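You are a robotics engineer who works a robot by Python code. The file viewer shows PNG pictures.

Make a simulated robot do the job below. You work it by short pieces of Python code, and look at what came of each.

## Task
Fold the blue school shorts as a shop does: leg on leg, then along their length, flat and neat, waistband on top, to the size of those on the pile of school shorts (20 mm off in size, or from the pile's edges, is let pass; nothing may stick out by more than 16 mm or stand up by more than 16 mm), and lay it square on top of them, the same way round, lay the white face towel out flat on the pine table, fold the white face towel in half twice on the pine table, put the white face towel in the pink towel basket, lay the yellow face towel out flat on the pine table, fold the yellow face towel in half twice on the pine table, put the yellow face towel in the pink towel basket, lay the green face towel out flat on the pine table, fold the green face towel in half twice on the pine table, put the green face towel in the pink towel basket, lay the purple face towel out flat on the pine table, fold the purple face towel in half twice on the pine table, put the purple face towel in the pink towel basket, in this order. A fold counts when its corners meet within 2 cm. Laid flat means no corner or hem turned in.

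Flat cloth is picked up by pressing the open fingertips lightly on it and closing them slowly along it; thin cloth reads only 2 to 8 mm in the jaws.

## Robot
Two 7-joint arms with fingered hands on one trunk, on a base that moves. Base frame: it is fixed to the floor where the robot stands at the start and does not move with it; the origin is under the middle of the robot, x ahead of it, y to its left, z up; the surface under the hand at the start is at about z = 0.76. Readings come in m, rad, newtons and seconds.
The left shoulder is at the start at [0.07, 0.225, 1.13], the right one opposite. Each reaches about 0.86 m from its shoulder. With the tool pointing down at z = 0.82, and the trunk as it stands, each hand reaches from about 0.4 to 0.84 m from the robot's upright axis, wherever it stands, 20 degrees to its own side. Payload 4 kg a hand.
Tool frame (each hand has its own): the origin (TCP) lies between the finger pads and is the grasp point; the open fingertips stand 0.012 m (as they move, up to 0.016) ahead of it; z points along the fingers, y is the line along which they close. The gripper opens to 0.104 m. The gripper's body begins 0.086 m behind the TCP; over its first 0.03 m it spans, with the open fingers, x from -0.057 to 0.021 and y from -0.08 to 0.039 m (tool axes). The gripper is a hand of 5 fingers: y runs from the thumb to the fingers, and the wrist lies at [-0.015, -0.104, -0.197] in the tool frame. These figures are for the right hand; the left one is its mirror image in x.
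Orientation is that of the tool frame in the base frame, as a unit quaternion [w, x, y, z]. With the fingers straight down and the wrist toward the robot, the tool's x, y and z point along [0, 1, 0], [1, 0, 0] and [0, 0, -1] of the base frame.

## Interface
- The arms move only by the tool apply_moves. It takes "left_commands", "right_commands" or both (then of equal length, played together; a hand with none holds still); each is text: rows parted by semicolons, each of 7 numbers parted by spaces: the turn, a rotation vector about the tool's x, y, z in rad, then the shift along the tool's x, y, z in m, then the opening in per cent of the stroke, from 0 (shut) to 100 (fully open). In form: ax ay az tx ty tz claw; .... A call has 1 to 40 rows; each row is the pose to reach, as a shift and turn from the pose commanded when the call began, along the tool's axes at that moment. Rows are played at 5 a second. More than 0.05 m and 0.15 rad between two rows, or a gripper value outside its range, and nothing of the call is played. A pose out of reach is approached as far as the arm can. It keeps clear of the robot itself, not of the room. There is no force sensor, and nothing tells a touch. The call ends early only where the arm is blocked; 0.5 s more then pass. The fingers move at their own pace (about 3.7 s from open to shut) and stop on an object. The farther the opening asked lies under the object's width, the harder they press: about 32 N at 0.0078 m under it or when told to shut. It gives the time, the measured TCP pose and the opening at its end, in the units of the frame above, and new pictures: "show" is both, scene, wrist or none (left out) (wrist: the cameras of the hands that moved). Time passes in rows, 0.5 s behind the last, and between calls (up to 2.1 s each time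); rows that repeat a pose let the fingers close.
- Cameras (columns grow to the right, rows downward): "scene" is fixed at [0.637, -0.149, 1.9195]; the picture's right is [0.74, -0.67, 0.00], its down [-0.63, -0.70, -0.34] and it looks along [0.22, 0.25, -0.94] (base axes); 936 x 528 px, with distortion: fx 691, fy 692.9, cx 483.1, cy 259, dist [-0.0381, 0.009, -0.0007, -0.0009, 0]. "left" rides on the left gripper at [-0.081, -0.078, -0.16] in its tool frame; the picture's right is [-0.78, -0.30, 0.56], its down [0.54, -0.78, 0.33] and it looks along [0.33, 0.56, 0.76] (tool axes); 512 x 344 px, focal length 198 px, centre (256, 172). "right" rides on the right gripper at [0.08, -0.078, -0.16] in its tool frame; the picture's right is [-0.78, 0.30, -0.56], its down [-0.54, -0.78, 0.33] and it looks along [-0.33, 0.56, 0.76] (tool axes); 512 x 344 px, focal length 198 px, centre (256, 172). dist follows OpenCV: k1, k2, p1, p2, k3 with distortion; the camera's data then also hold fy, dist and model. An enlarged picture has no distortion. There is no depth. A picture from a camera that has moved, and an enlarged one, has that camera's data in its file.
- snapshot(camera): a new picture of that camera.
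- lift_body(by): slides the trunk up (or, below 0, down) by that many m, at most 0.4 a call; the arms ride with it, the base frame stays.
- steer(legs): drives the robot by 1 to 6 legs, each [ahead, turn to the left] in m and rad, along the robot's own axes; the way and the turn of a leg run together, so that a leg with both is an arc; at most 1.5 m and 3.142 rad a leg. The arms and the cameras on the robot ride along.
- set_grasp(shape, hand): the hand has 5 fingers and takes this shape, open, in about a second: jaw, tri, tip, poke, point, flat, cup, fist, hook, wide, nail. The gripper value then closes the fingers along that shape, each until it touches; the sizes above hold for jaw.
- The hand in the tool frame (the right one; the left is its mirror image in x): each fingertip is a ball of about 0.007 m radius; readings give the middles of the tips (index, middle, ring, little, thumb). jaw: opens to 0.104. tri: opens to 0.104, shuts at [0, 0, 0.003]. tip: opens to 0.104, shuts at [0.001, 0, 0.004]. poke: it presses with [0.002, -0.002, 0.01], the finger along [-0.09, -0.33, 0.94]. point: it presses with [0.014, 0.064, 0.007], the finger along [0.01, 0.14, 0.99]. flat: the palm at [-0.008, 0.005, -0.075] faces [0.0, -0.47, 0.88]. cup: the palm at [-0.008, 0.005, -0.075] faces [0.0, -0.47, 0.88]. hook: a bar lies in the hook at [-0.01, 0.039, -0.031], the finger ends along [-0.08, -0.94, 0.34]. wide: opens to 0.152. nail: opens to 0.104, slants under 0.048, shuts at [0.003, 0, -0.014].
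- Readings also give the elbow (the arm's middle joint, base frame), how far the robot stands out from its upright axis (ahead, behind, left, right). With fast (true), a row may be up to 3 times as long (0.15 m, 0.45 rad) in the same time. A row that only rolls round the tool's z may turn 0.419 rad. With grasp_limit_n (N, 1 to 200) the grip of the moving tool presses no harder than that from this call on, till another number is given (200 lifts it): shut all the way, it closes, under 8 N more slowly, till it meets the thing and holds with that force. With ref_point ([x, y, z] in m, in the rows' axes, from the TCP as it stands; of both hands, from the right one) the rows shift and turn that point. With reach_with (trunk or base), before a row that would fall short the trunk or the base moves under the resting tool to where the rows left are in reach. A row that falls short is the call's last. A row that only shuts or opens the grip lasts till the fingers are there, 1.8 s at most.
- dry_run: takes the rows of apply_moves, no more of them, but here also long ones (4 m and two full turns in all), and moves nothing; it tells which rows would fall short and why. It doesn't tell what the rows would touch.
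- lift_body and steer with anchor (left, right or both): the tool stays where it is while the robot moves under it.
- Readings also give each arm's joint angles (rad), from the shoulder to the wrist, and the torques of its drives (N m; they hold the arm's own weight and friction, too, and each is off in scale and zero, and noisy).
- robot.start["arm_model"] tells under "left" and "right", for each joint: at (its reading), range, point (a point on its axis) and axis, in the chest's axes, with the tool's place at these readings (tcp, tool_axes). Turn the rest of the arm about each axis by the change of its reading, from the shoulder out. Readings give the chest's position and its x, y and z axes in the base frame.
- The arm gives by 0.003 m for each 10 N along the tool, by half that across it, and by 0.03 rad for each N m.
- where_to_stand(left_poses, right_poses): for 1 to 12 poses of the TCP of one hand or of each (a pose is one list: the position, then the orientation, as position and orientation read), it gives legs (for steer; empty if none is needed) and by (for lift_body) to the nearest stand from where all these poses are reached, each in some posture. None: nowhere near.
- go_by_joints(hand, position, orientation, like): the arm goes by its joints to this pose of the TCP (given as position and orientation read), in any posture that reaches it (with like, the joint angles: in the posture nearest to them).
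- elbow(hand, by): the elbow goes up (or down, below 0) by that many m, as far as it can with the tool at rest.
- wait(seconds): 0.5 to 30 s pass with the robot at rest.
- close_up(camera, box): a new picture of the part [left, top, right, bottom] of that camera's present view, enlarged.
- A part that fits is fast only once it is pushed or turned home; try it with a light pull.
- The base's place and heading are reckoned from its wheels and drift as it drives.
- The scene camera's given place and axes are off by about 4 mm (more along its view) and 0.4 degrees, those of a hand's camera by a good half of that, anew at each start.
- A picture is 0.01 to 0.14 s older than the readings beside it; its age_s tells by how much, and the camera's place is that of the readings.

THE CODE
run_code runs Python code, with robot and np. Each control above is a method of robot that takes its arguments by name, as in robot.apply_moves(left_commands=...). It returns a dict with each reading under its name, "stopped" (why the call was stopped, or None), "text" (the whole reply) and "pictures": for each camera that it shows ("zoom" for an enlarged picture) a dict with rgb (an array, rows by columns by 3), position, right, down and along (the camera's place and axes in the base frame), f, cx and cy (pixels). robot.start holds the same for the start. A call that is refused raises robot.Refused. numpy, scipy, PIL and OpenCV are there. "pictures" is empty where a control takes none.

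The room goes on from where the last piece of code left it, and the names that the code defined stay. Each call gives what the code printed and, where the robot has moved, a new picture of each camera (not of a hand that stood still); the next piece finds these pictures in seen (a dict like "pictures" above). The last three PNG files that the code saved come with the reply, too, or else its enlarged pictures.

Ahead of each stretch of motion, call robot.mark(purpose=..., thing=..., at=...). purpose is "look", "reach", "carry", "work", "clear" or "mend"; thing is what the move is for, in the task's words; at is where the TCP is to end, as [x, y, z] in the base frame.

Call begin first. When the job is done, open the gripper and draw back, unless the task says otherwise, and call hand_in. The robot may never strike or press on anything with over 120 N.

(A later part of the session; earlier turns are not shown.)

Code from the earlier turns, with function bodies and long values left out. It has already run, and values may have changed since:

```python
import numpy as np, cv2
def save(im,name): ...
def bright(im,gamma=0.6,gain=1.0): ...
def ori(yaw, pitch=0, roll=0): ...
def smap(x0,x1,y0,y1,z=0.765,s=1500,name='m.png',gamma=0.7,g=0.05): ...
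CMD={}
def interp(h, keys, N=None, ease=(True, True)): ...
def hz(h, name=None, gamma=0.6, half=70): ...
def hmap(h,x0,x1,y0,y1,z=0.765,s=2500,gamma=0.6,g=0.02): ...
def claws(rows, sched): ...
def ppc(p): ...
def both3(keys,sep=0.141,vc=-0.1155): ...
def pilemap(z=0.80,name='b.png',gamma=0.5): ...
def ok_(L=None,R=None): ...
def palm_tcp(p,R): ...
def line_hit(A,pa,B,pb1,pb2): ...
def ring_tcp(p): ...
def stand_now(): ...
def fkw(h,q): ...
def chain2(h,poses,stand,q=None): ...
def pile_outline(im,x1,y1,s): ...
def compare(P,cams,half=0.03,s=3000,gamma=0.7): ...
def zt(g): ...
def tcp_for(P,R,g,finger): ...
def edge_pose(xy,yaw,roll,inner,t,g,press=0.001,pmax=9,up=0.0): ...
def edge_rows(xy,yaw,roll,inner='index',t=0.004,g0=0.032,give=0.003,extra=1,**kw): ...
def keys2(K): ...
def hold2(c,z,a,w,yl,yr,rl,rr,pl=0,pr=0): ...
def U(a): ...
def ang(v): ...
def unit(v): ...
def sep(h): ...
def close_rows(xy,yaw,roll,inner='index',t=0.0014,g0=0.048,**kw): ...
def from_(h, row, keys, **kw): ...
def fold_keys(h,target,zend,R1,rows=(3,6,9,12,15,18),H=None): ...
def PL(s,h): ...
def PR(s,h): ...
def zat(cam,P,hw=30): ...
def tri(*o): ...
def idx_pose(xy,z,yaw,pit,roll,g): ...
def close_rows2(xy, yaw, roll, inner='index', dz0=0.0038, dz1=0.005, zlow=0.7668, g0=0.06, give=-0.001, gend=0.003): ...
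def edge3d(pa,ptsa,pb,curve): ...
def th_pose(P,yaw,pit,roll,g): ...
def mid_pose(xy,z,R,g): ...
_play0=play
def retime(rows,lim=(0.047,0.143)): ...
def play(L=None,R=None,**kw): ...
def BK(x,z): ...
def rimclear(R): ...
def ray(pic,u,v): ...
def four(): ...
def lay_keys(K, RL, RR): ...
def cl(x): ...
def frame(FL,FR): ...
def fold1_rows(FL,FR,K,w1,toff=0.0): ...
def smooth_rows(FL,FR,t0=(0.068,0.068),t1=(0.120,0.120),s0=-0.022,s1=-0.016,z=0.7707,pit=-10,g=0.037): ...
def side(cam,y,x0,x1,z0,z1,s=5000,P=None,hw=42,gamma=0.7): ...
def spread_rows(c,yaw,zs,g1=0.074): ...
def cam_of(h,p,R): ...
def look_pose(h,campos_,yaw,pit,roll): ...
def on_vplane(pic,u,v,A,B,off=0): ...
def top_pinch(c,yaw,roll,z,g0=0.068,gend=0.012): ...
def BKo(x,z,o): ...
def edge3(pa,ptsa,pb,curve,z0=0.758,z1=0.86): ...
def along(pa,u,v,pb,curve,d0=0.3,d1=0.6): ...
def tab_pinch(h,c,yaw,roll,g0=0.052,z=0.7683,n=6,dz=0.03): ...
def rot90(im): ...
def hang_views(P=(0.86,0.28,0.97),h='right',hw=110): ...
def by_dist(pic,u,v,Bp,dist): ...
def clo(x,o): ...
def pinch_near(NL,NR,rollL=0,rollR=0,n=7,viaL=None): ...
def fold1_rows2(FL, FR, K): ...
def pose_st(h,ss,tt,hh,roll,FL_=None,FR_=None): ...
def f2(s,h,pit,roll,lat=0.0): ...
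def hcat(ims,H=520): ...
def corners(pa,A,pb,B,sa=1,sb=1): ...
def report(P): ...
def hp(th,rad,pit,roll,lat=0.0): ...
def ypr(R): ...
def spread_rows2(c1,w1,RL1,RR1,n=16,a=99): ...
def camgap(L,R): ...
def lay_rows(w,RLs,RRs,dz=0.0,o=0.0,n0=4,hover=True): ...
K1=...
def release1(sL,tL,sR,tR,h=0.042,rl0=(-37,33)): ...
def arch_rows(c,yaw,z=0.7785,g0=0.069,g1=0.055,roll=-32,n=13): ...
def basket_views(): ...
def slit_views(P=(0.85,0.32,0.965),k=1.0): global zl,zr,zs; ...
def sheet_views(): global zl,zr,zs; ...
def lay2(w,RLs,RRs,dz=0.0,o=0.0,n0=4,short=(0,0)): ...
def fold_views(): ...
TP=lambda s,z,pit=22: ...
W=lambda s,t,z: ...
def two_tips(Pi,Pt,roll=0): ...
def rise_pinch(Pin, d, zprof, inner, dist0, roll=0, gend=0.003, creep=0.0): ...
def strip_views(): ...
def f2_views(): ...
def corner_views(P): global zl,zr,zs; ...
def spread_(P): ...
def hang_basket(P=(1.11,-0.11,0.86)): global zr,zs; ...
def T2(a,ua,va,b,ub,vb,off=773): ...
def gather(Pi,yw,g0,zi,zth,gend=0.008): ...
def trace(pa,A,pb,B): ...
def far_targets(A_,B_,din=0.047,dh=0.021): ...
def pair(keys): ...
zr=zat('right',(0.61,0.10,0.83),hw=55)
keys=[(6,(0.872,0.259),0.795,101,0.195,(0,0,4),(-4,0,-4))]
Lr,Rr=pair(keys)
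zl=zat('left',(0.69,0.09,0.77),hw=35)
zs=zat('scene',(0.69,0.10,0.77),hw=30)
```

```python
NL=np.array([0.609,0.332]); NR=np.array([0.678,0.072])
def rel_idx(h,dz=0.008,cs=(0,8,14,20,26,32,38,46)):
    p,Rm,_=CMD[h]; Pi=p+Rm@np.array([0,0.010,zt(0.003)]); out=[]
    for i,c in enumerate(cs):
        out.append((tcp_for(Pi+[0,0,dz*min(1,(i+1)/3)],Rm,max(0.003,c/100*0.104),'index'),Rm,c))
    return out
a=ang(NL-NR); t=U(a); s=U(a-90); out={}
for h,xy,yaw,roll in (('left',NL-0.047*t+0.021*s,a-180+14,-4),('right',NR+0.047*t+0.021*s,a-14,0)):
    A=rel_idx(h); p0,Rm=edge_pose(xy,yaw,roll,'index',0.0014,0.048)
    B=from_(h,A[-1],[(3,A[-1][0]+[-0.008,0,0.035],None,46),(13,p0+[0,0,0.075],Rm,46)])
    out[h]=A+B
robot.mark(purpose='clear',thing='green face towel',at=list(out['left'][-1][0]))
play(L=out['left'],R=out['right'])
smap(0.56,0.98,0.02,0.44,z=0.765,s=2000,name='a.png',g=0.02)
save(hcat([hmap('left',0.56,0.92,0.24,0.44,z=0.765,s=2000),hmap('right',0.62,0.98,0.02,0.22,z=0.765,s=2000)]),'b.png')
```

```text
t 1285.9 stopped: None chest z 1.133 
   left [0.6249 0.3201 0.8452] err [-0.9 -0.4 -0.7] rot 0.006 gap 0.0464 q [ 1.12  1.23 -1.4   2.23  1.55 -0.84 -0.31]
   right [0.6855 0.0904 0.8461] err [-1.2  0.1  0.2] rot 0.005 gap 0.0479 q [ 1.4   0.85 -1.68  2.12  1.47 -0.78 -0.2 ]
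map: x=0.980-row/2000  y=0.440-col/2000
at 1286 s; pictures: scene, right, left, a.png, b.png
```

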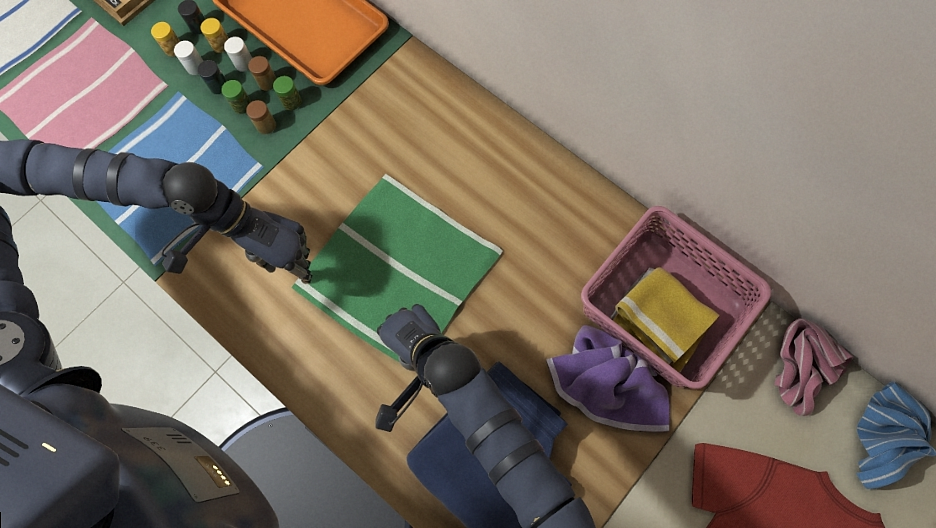

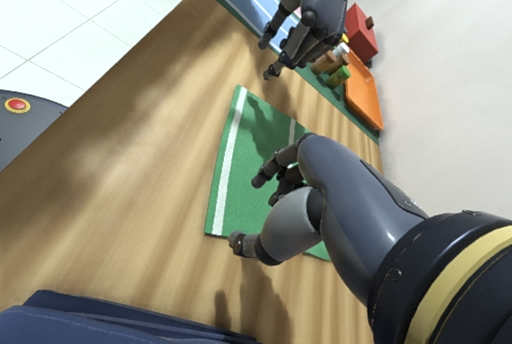

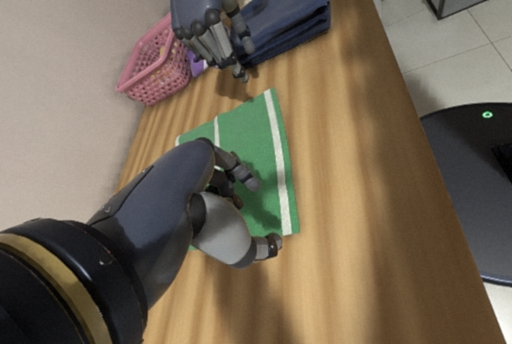

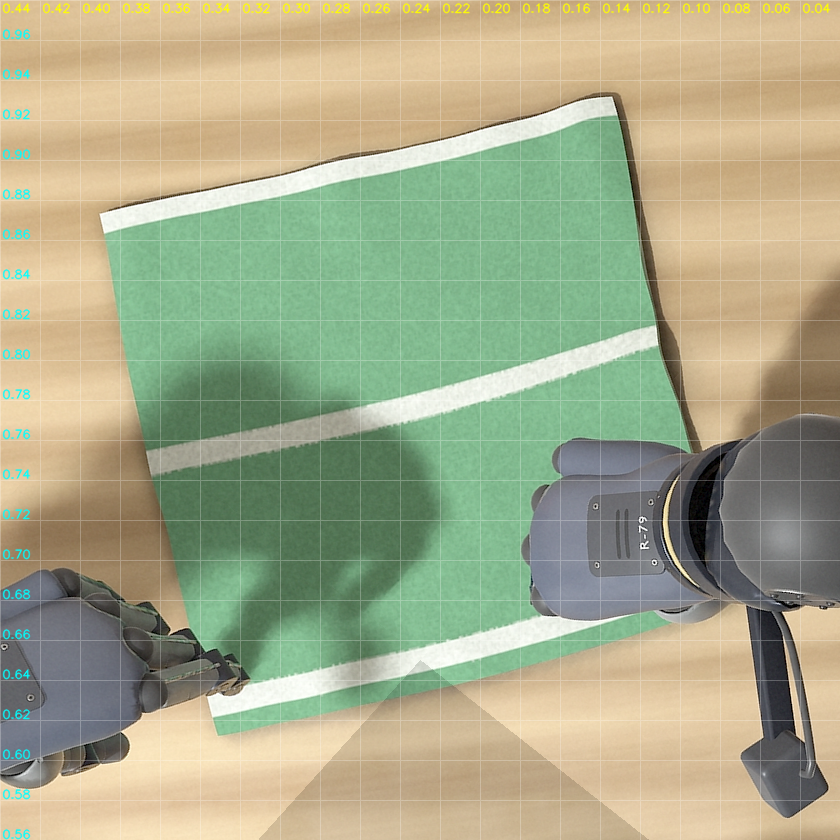

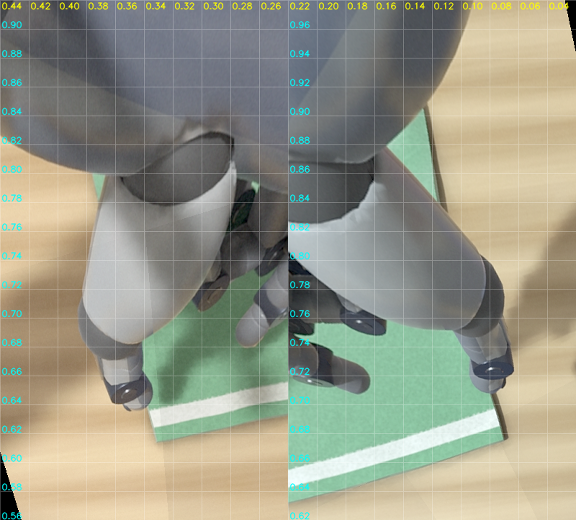

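```python
FL=np.array([0.874,0.390]); FR=np.array([0.932,0.134]); NL=np.array([0.614,0.3315]); NR=np.array([0.676,0.074])
def sim(seq):
    # dry-run a chain of (L,R) row lists
    L_=sum([x[0] for x in seq],[]); R_=sum([x[1] for x in seq],[]); return _play0(L_,R_,dry=True)
Lp,Rp=pinch_near(NL,NR,rollL=-4,n=7)
old={h:CMD[h] for h in CMD}; CMD['left']=list(Lp[-1]); CMD['right']=list(Rp[-1])
L1,R1=fold1_rows(FL,FR,K1,0.198,-0.006); CMD['left']=list(L1[-1]); CMD['right']=list(R1[-1])
L2,R2=release1(-0.041,0.094,-0.047,-0.106)
CMD.update(old)
print(sim([(Lp,Rp),(L1,R1),(L2,R2)]))
```

```text
left rows 55 max step 0.020 m 0.077 rad
right rows 55 max step 0.020 m 0.087 rad
DRY: left hand would fall short: row 30 (row 30: the arm is stretched; short by 0.005 m and 0.017 rad; another posture of the arm reaches the last pose; with reach_with the robot looks for a place from which the rows are in reach) | right hand would fall short: row 29, 30, 31, 32, 33, 34, 35, 36 (row 29: the arm is stretched; short by 0.013 m and 0.0 rad; another posture of the arm reaches the last pose; with reach_with the robot looks for a place from which the rows are in reach)
False
at 1286 s; pictures: scene
```

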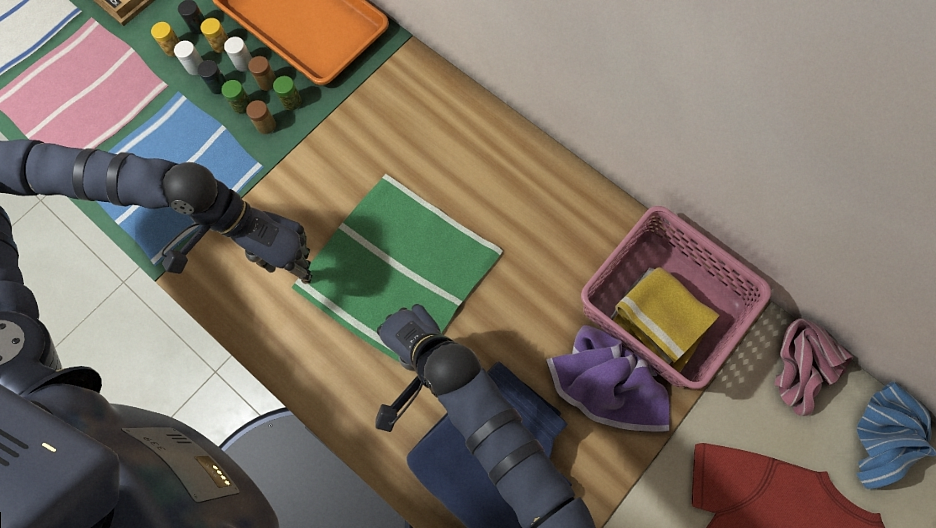

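```python
Lp,Rp=pinch_near(NL,NR,rollL=-4,n=6)
Lp=Lp[:-4]; Rp=Rp[:-4]; s=U(ang(NL-NR)-90)
Lp+=from_('left',Lp[-1],[(7,Lp[-1][0]+np.r_[-0.030*s,0.016],ori(-66,ypr(Lp[-1][1])[1],-4),0)])
Rp+=from_('right',Rp[-1],[(7,Rp[-1][0]+np.r_[-0.043*s,0.016],ori(86,ypr(Rp[-1][1])[1],0),0)])
robot.mark(purpose='reach',thing='green face towel',at=list(Lp[6][0]))
play(L=Lp,R=Rp,grasp_limit_n=12); print(sep('left'),sep('right'))
smap(0.56,0.96,0.02,0.44,z=0.765,s=2000,name='a.png',g=0.02)
save(hcat([hz('left',half=110),hz('right',half=110)]),'c.png')
```

```text
t 1290.9 stopped: None chest z 1.1341 
   left [0.6122 0.2914 0.7887] err [-0.3 -0.1 -0.5] rot 0.004 gap 0.0000 q [ 1.02  1.14 -1.49  2.19  1.43 -0.74 -0.36]
   right [0.643  0.1062 0.7895] err [-0.5  0.3  0.3] rot 0.004 gap 0.0000 q [ 1.21  0.81 -1.71  2.19  1.04 -0.74  0.14]
0.016598192672697833 0.017648512685209485
map: x=0.960-row/2000  y=0.440-col/2000
at 1291 s; pictures: scene, right, left, a.png, c.png
```

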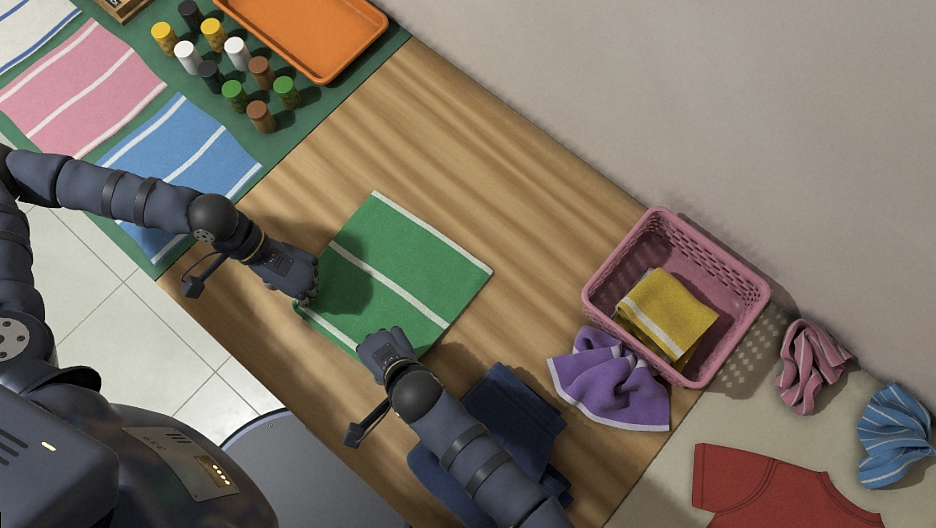

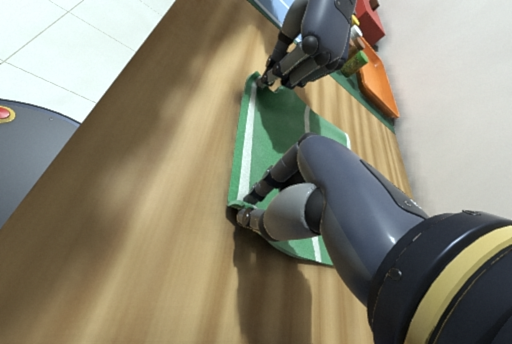

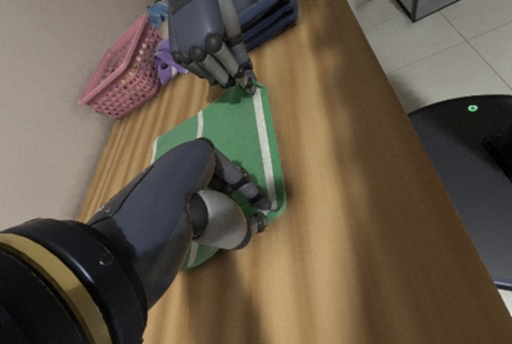

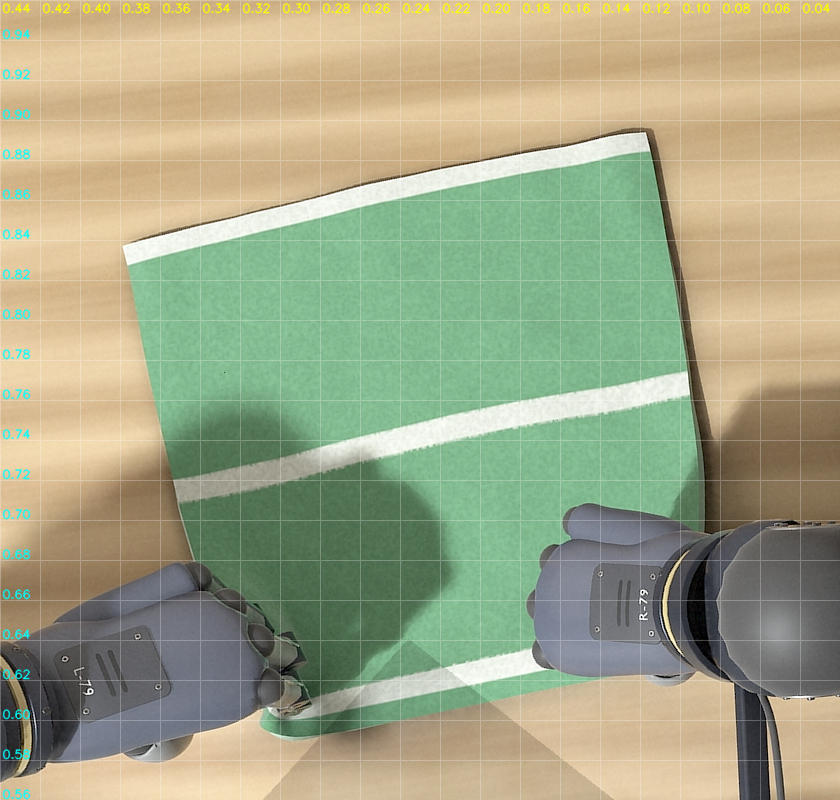

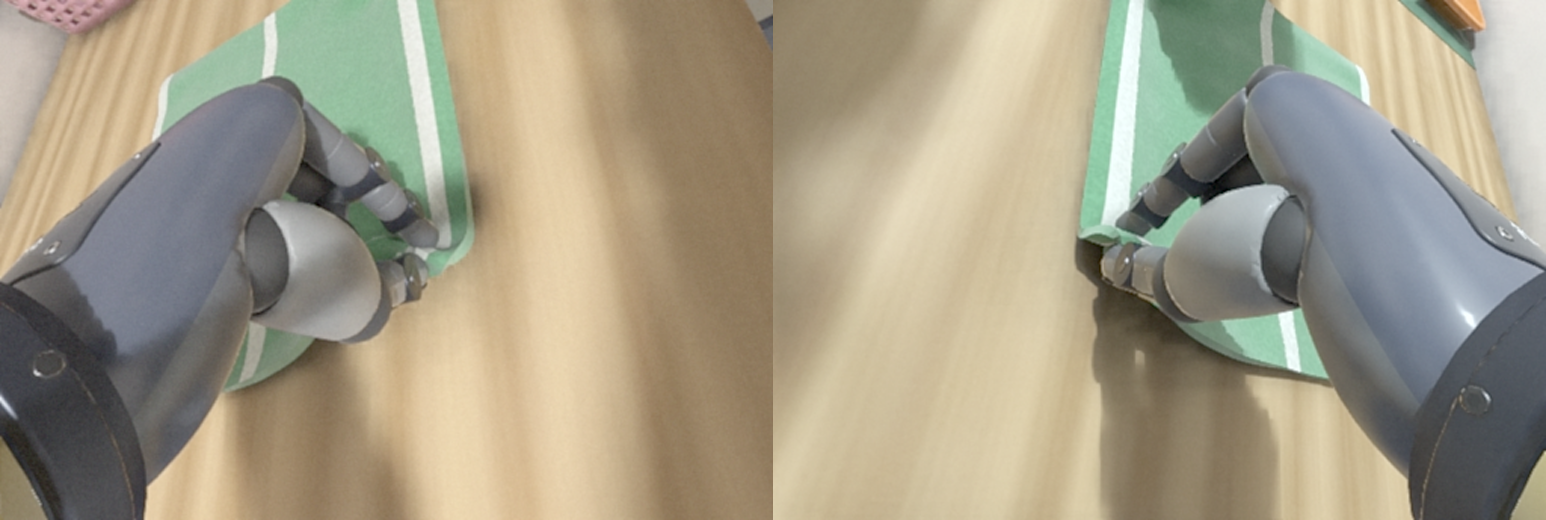

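```python
FL=np.array([0.837,0.379]); FR=np.array([0.894,0.117])
K1g=[(r,s_,h_,f_,w_-0.002) for r,s_,h_,f_,w_ in K1]
K1g=[(r+1,s_,h_,f_,w_) for r,s_,h_,f_,w_ in K1g]
L1,R1=fold1_rows(FL,FR,K1g,0.196,-0.005)
robot.mark(purpose='work',thing='green face towel',at=list(L1[-1][0]))
play(L=L1,R=R1); print(sep('left'),sep('right'))
smap(0.64,0.96,0.04,0.44,z=0.768,s=2200,name='a.png',g=0.02)
save(hcat([hmap('left',0.68,0.88,0.26,0.42,z=0.768,s=3000),hmap('right',0.73,0.93,0.07,0.23,z=0.768,s=3000)]),'b.png')
save(hcat([hz('left',half=110),hz('right',half=110)]),'c.png')
```

```text
t 1295.2 stopped: None chest z 1.1336 
   left [0.7884 0.3255 0.8065] err [-0.7 -1.  -0.5] rot 0.004 gap 0.0000 q [ 1.16  0.52 -1.32  0.88  2.16 -1.47 -0.84]
   right [0.8292 0.1354 0.8074] err [-1.5  0.4  0.4] rot 0.006 gap 0.0000 q [ 1.25  0.28 -1.46  0.78  2.19 -1.38 -0.86]
0.015418819669481837 0.016191664522216362
map: x=0.960-row/2200  y=0.440-col/2200
at 1295 s; pictures: scene, right, left, a.png, b.png, c.png
```

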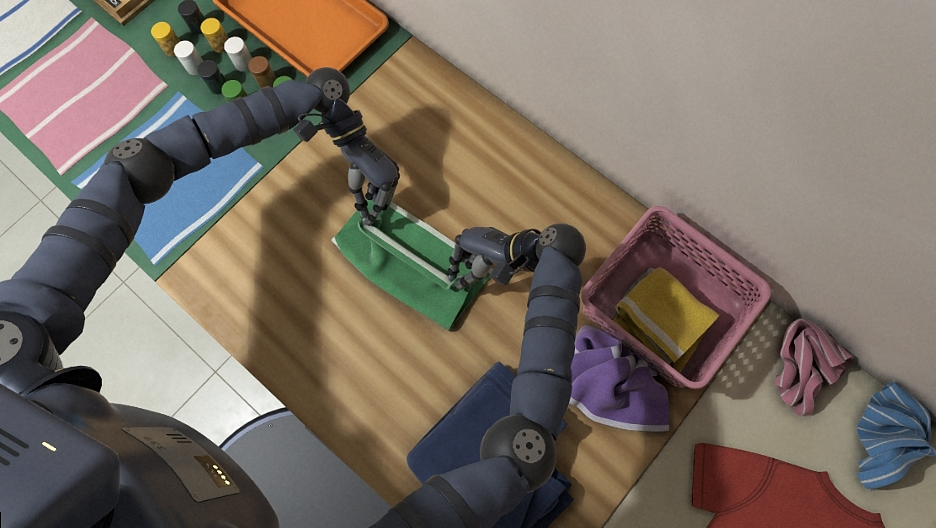

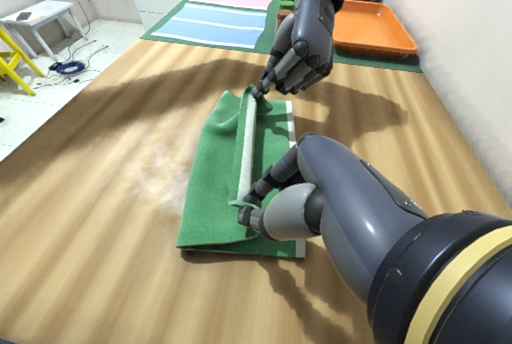

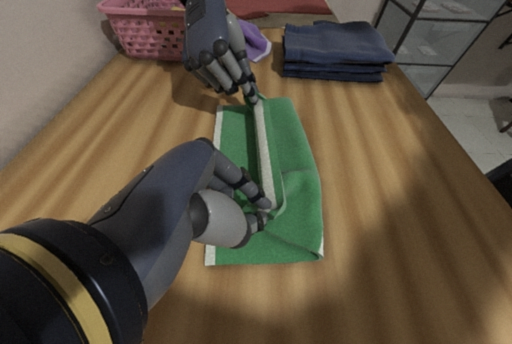

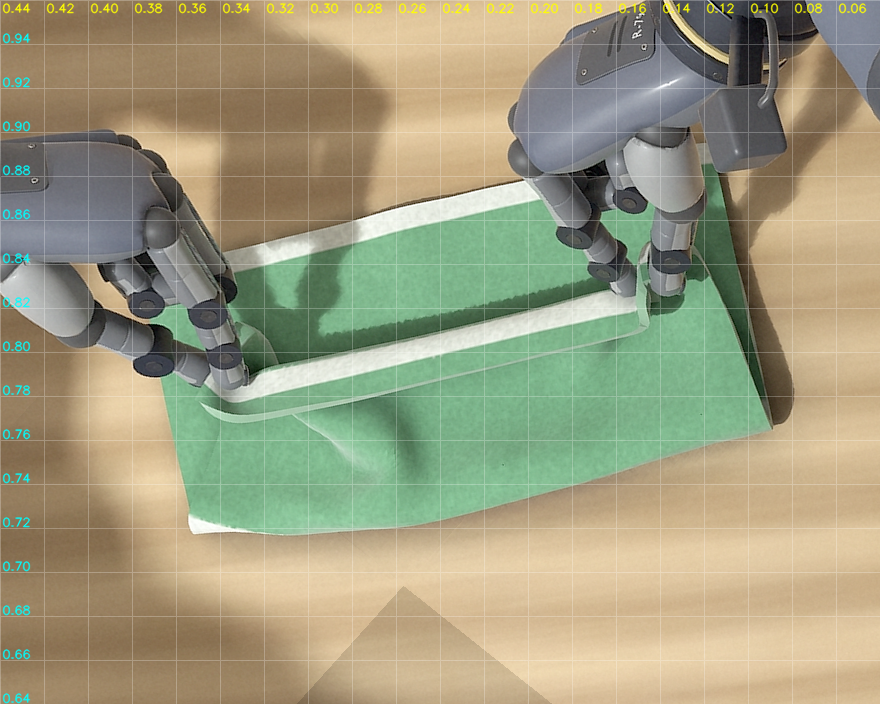

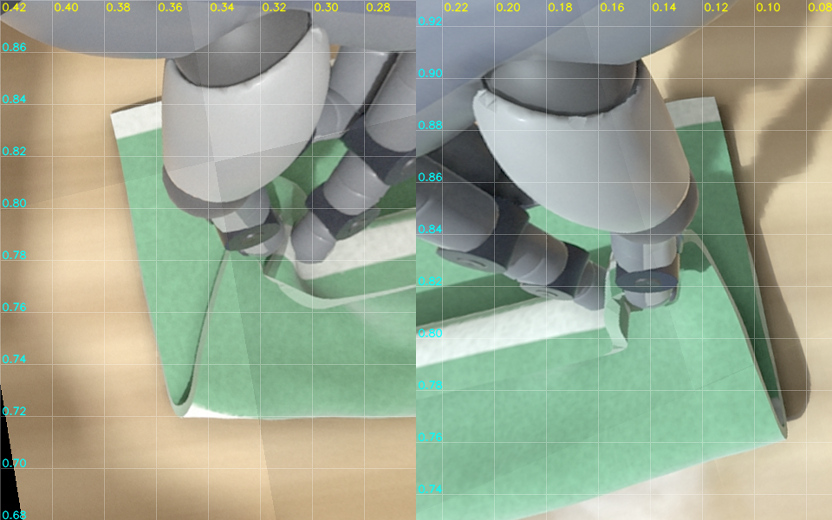

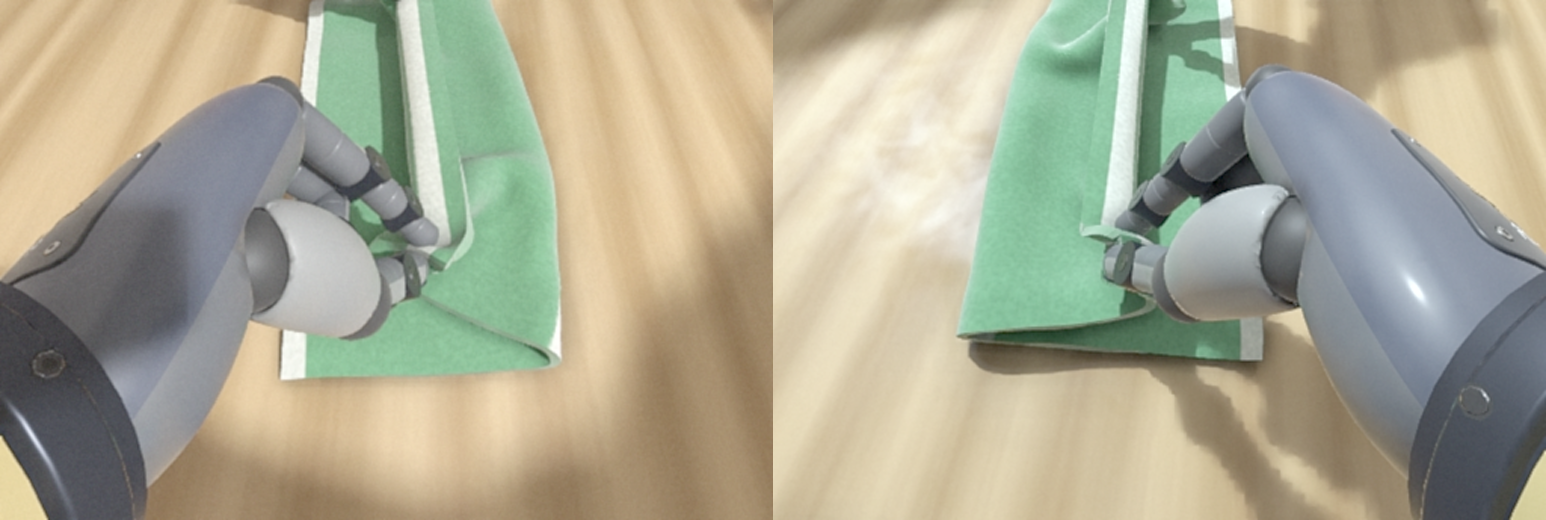

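```python
L2,R2=release1(-0.044,0.094,-0.044,-0.103)
robot.mark(purpose='work',thing='green face towel',at=list(L2[5][0]))
play(L=L2,R=R2)
def strip_views():
    smap(0.66,0.94,0.06,0.42,z=0.768,s=2500,name='a.png',g=0.02)
    save(hcat([hmap('left',0.68,0.88,0.24,0.42,z=0.768,s=3000),hmap('right',0.73,0.93,0.06,0.24,z=0.768,s=3000)]),'b.png')
    save(hcat([hz('left',half=110),hz('right',half=110)]),'c.png')
strip_views()
```

```text
t 1298.9 stopped: None chest z 1.1327 
   left [0.8172 0.3432 0.8614] err [-0.9 -0.3 -0.6] rot 0.004 gap 0.0382 q [ 1.29  0.74 -1.36  1.35  1.92 -1.16 -0.75]
   right [0.8634 0.132  0.862 ] err [-0.8  0.2  0. ] rot 0.002 gap 0.0393 q [ 1.41  0.47 -1.54  1.22  1.99 -1.06 -0.74]
map: x=0.940-row/2500  y=0.420-col/2500
at 1299 s; pictures: scene, right, left, a.png, b.png, c.png
```

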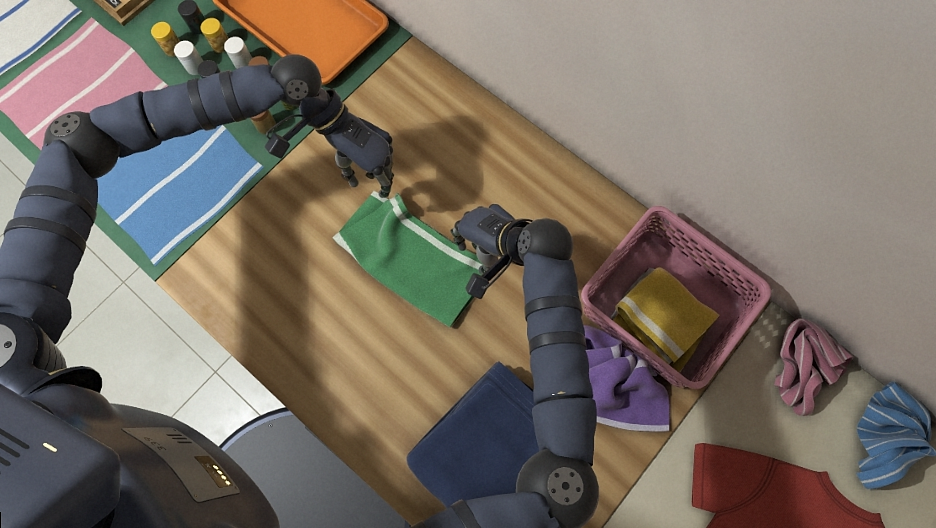

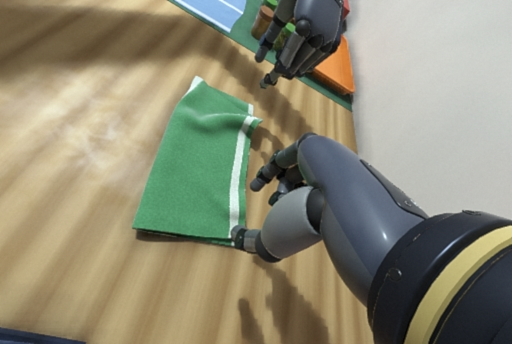

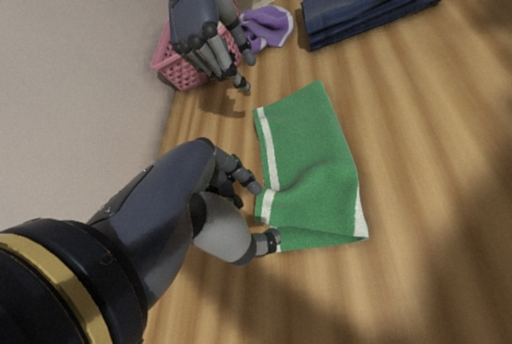

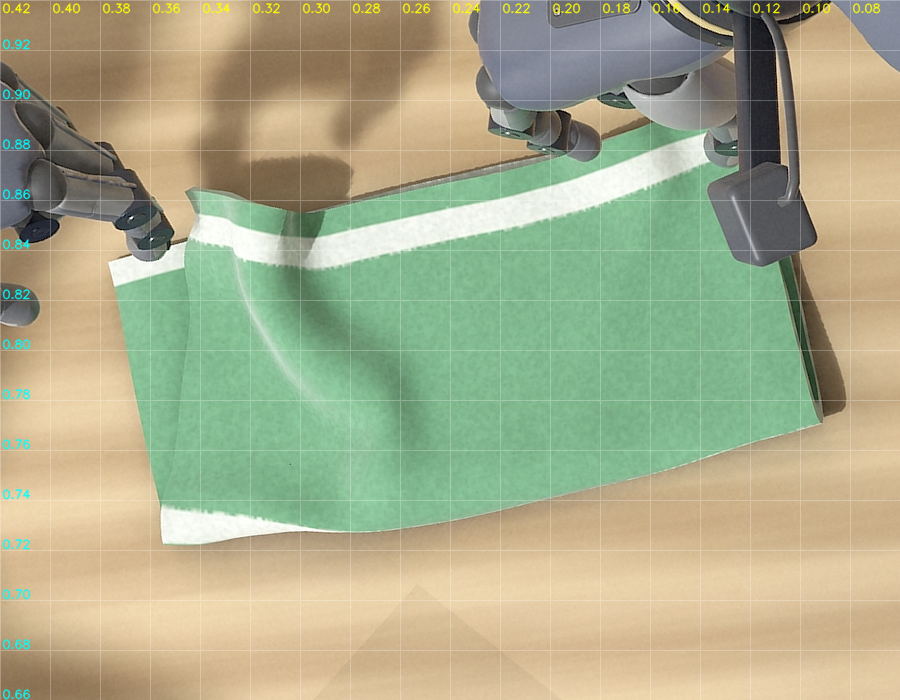

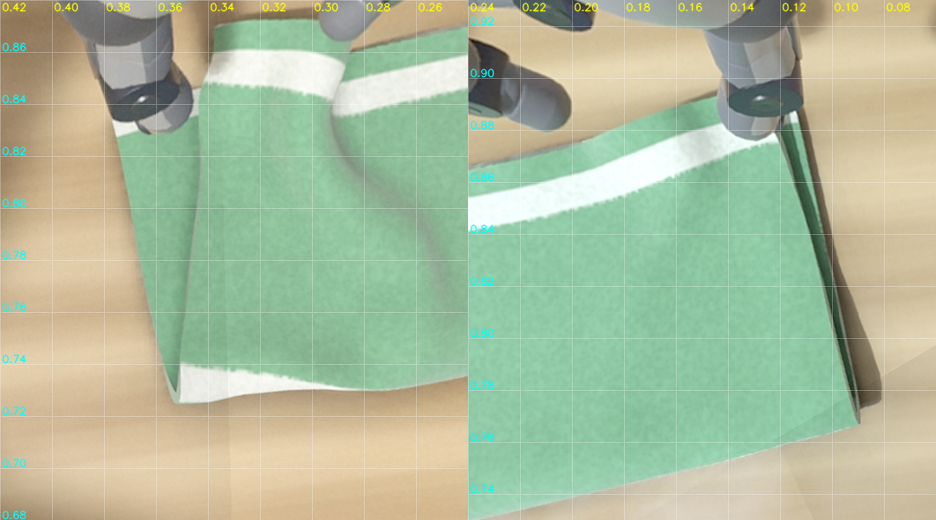

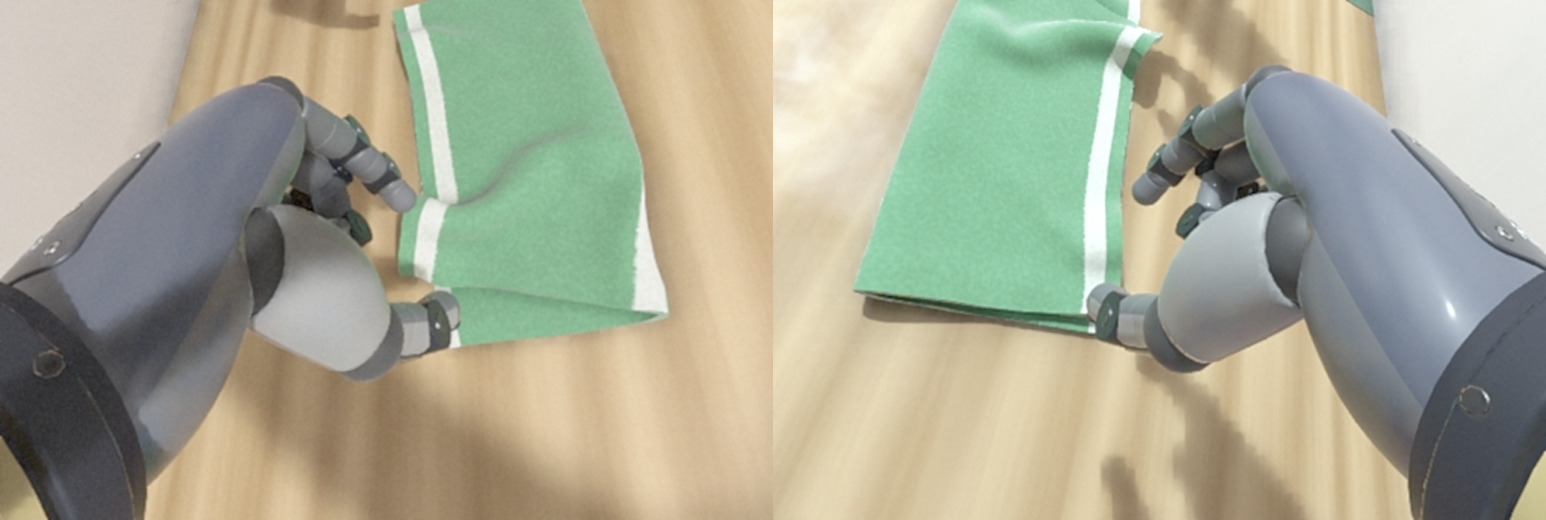

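```python
g=0.0382; c=CMD['left'][2]; P=lambda x,y,z: idx_pose((x,y),z,-72,-14,0,g)
rows=interp('left',[(3,*P(0.838,0.342,0.822),c),(5,*P(0.839,0.336,0.802),c),(7,*P(0.839,0.322,0.789),c),(10,*P(0.839,0.312,0.7752),c),(17,*P(0.825,0.344,0.7752),c),(19,*P(0.824,0.346,0.79),c),(23,*P(0.812,0.36,0.845),c)])
robot.mark(purpose='work',thing='green face towel',at=list(rows[16][0]))
play(L=rows); strip_views()
```

```text
t 1304.2 stopped: None chest z 1.1333 
   left [0.8037 0.3841 0.8548] err [-0.3 -0.6 -0. ] rot 0.005 gap 0.0382 q [ 1.4   0.77 -1.49  1.44  1.74 -1.23 -0.8 ]
map: x=0.940-row/2500  y=0.420-col/2500
at 1304 s; pictures: scene, left, a.png, b.png, c.png
```

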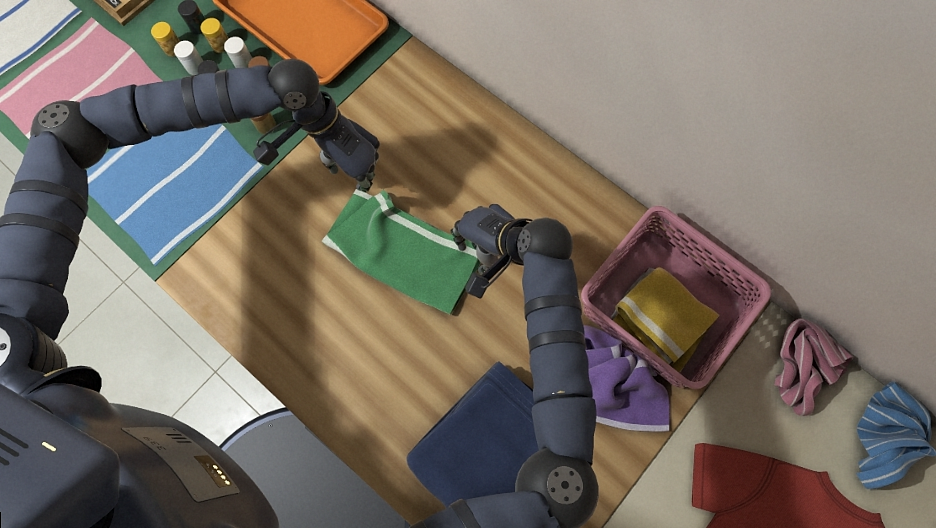

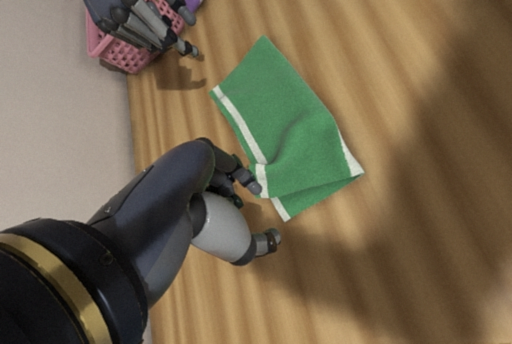

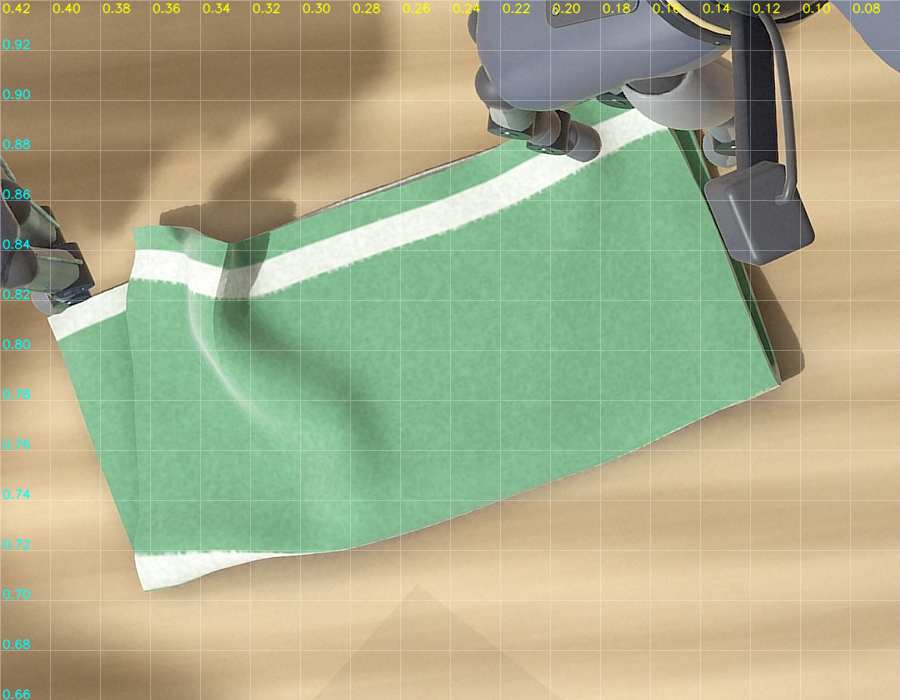

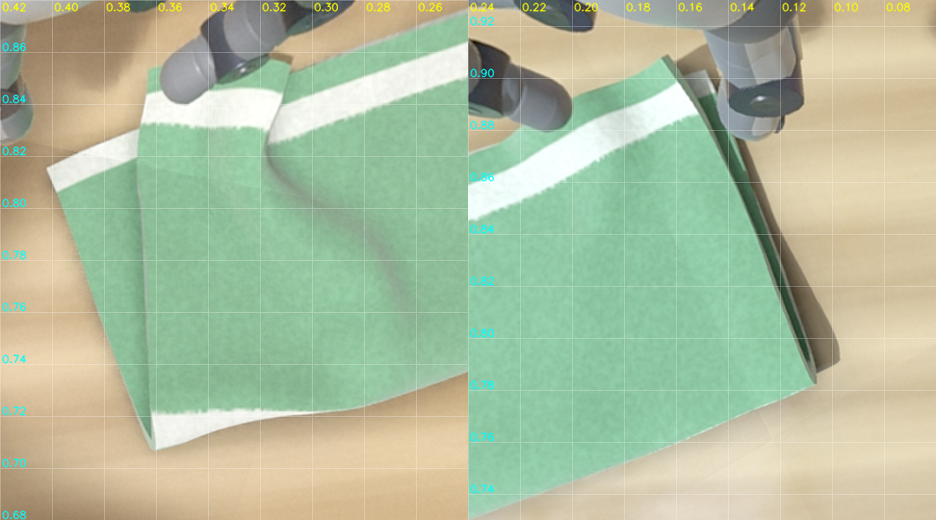

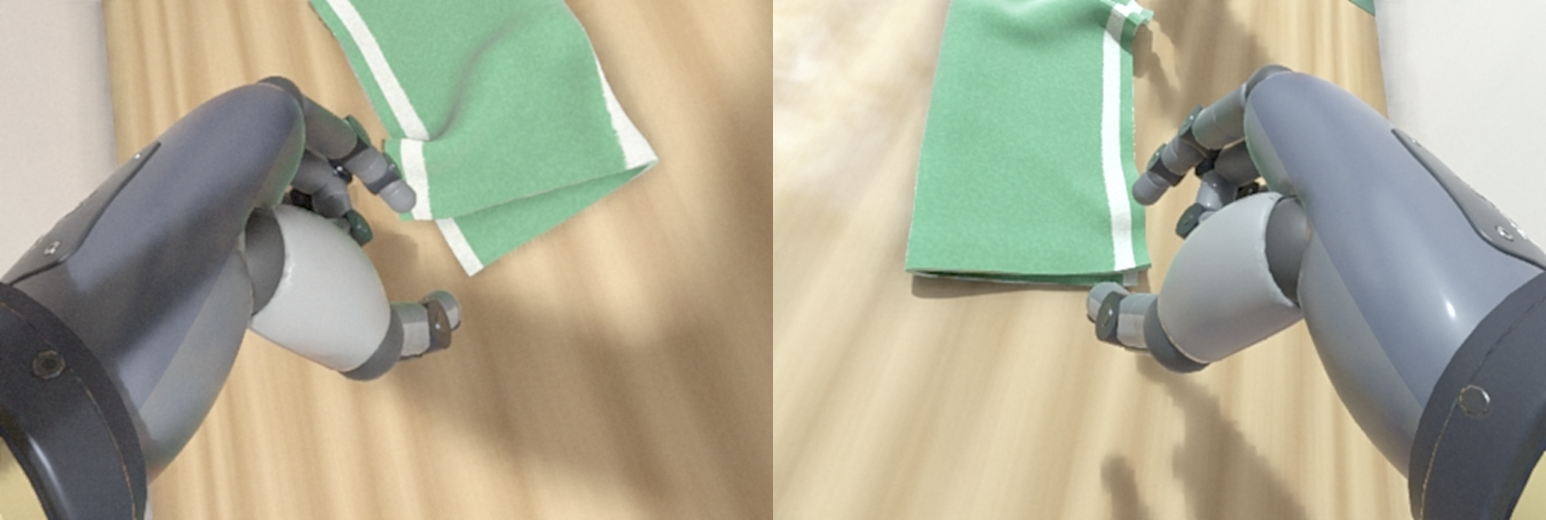

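```python
P=lambda x,y,z: idx_pose((x,y),z,-66,-12,0,g)
Lr=interp('left',[(4,*P(0.826,0.366,0.822),c),(6,*P(0.826,0.360,0.802),c),(8,*P(0.826,0.346,0.789),c),(11,*P(0.826,0.336,0.7754),c),(19,*P(0.803,0.371,0.7754),c)])
gR=0.058; pr,Rp_=idx_pose((0.845,0.222),0.7716,100,0,0,gR); cR=gR/0.104*100
Rr=interp('right',[(5,pr+[0,0,0.022],Rp_,cR),(8,pr,Rp_,cR)]); Rr=claws(Rr,{0:43,1:50,2:cR})
robot.mark(purpose='work',thing='green face towel',at=list(Lr[-1][0]))
print(camgap(Lr,Rr)); play(L=Lr,R=Rr); strip_views()
```

```text
(np.float64(0.28), np.float64(0.32))
t 1308.5 stopped: None chest z 1.1331 
   left [0.7918 0.3946 0.7843] err [-0.5 -0.4 -0. ] rot 0.003 gap 0.0376 q [ 1.25  0.81 -1.49  1.45  1.67 -1.06 -0.77]
   right [0.8503 0.1861 0.7764] err [-1.2  1.   1.9] rot 0.002 gap 0.0287 q [ 1.28  0.31 -1.57  1.1   1.9  -0.95 -1.  ]
map: x=0.940-row/2500  y=0.420-col/2500
at 1308 s; pictures: scene, right, left, a.png, b.png, c.png
```

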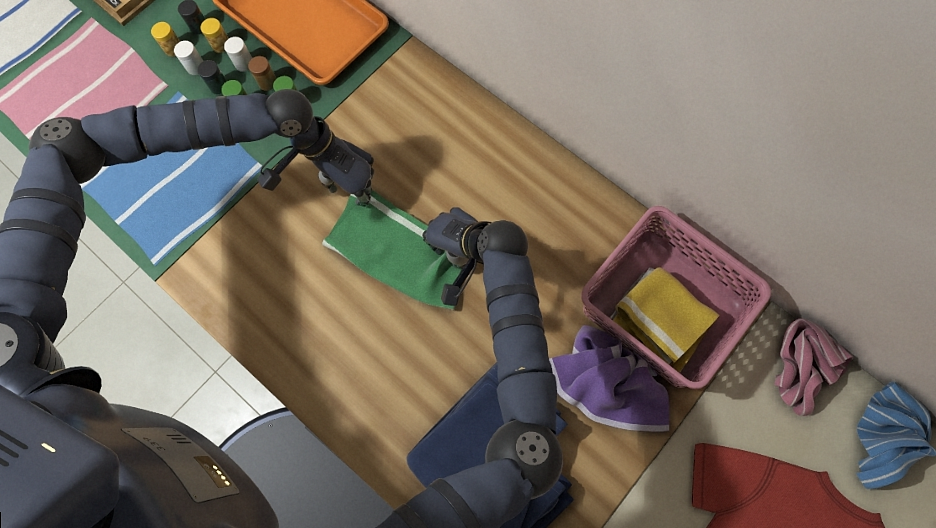

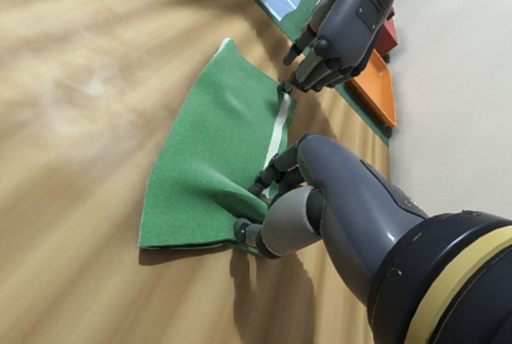

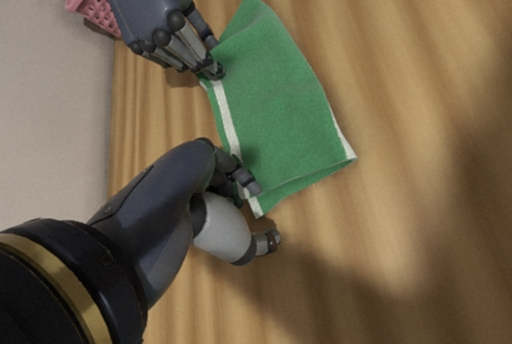

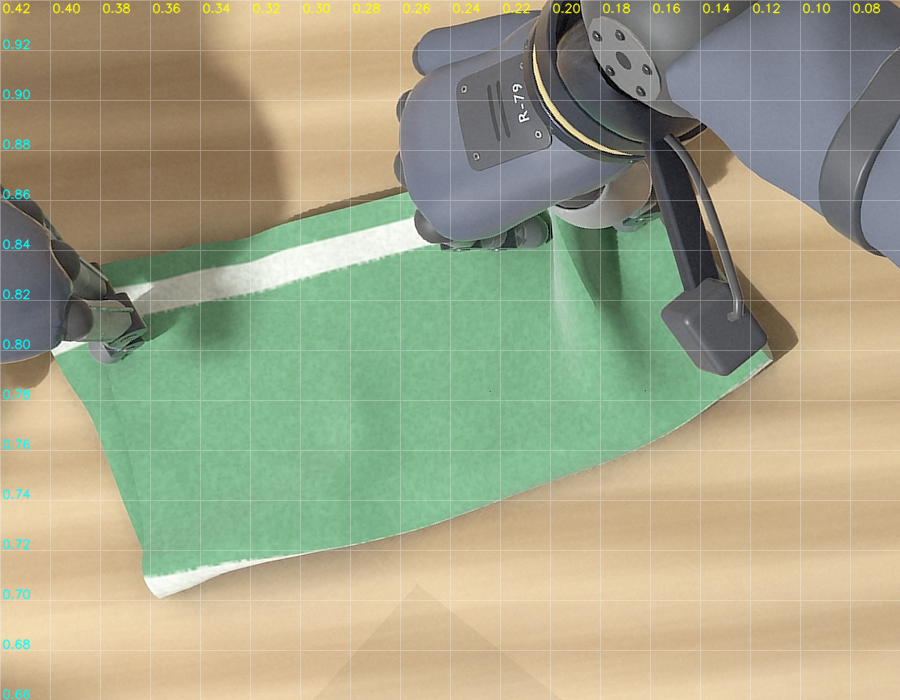

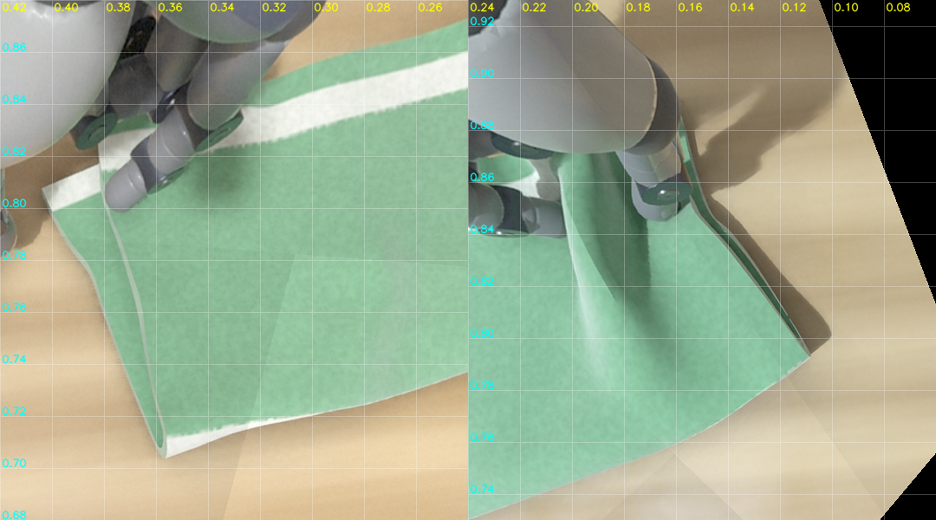

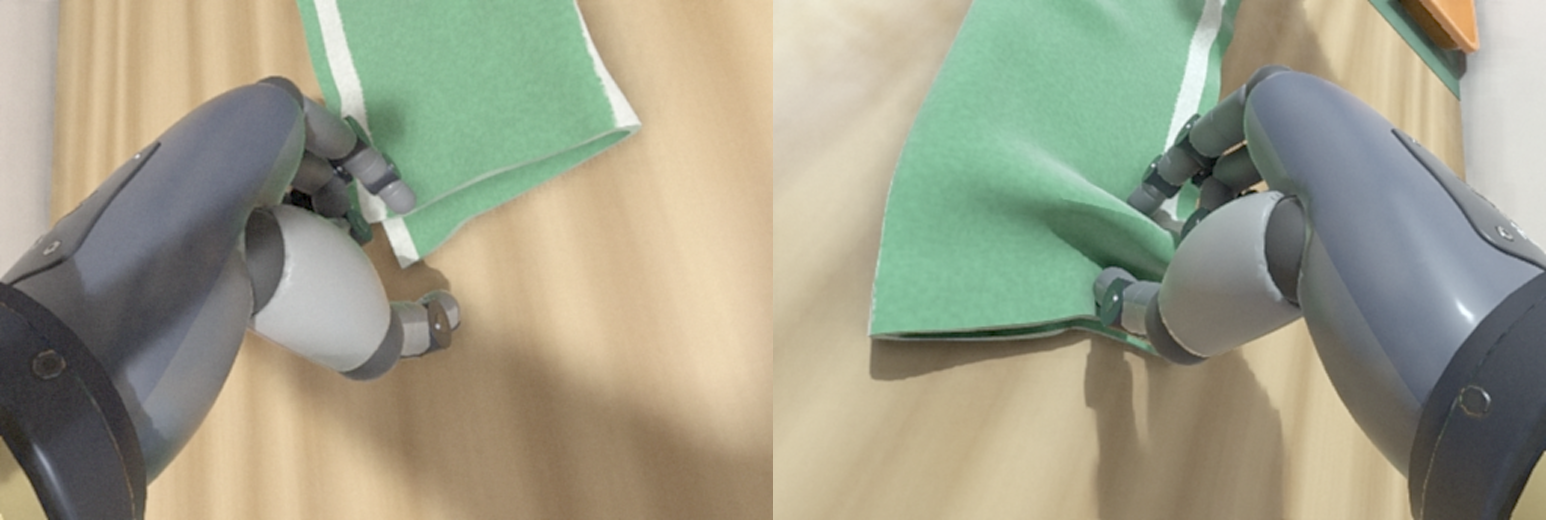

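```python
pr,Rp_,cR=CMD['right']; pl,Rl_,cL=CMD['left']
Rr=interp('right',[(4,pr+[0,0,0.010],None,cR),(9,pr+[0,-0.035,0.085],None,cR)])
Lr=interp('left',[(3,pl,None,cL),(5,pl+[0,0,0.012],None,cL),(9,pl+[-0.005,0.01,0.06],None,cL)])
robot.mark(purpose='clear',thing='green face towel',at=list(Rr[-1][0]))
play(L=Lr,R=Rr); strip_views()
```

```text
t 1310.8 stopped: None chest z 1.1326 
   left [0.7871 0.405  0.8436] err [-0.2 -0.  -0.7] rot 0.003 gap 0.0378 q [ 1.35  0.87 -1.47  1.52  1.72 -1.16 -0.73]
   right [0.8505 0.1505 0.8594] err [-1.   0.4 -0.1] rot 0.002 gap 0.0564 q [ 1.41  0.45 -1.54  1.29  1.94 -1.04 -0.9 ]
map: x=0.940-row/2500  y=0.420-col/2500
at 1311 s; pictures: scene, right, left, a.png, b.png, c.png
```

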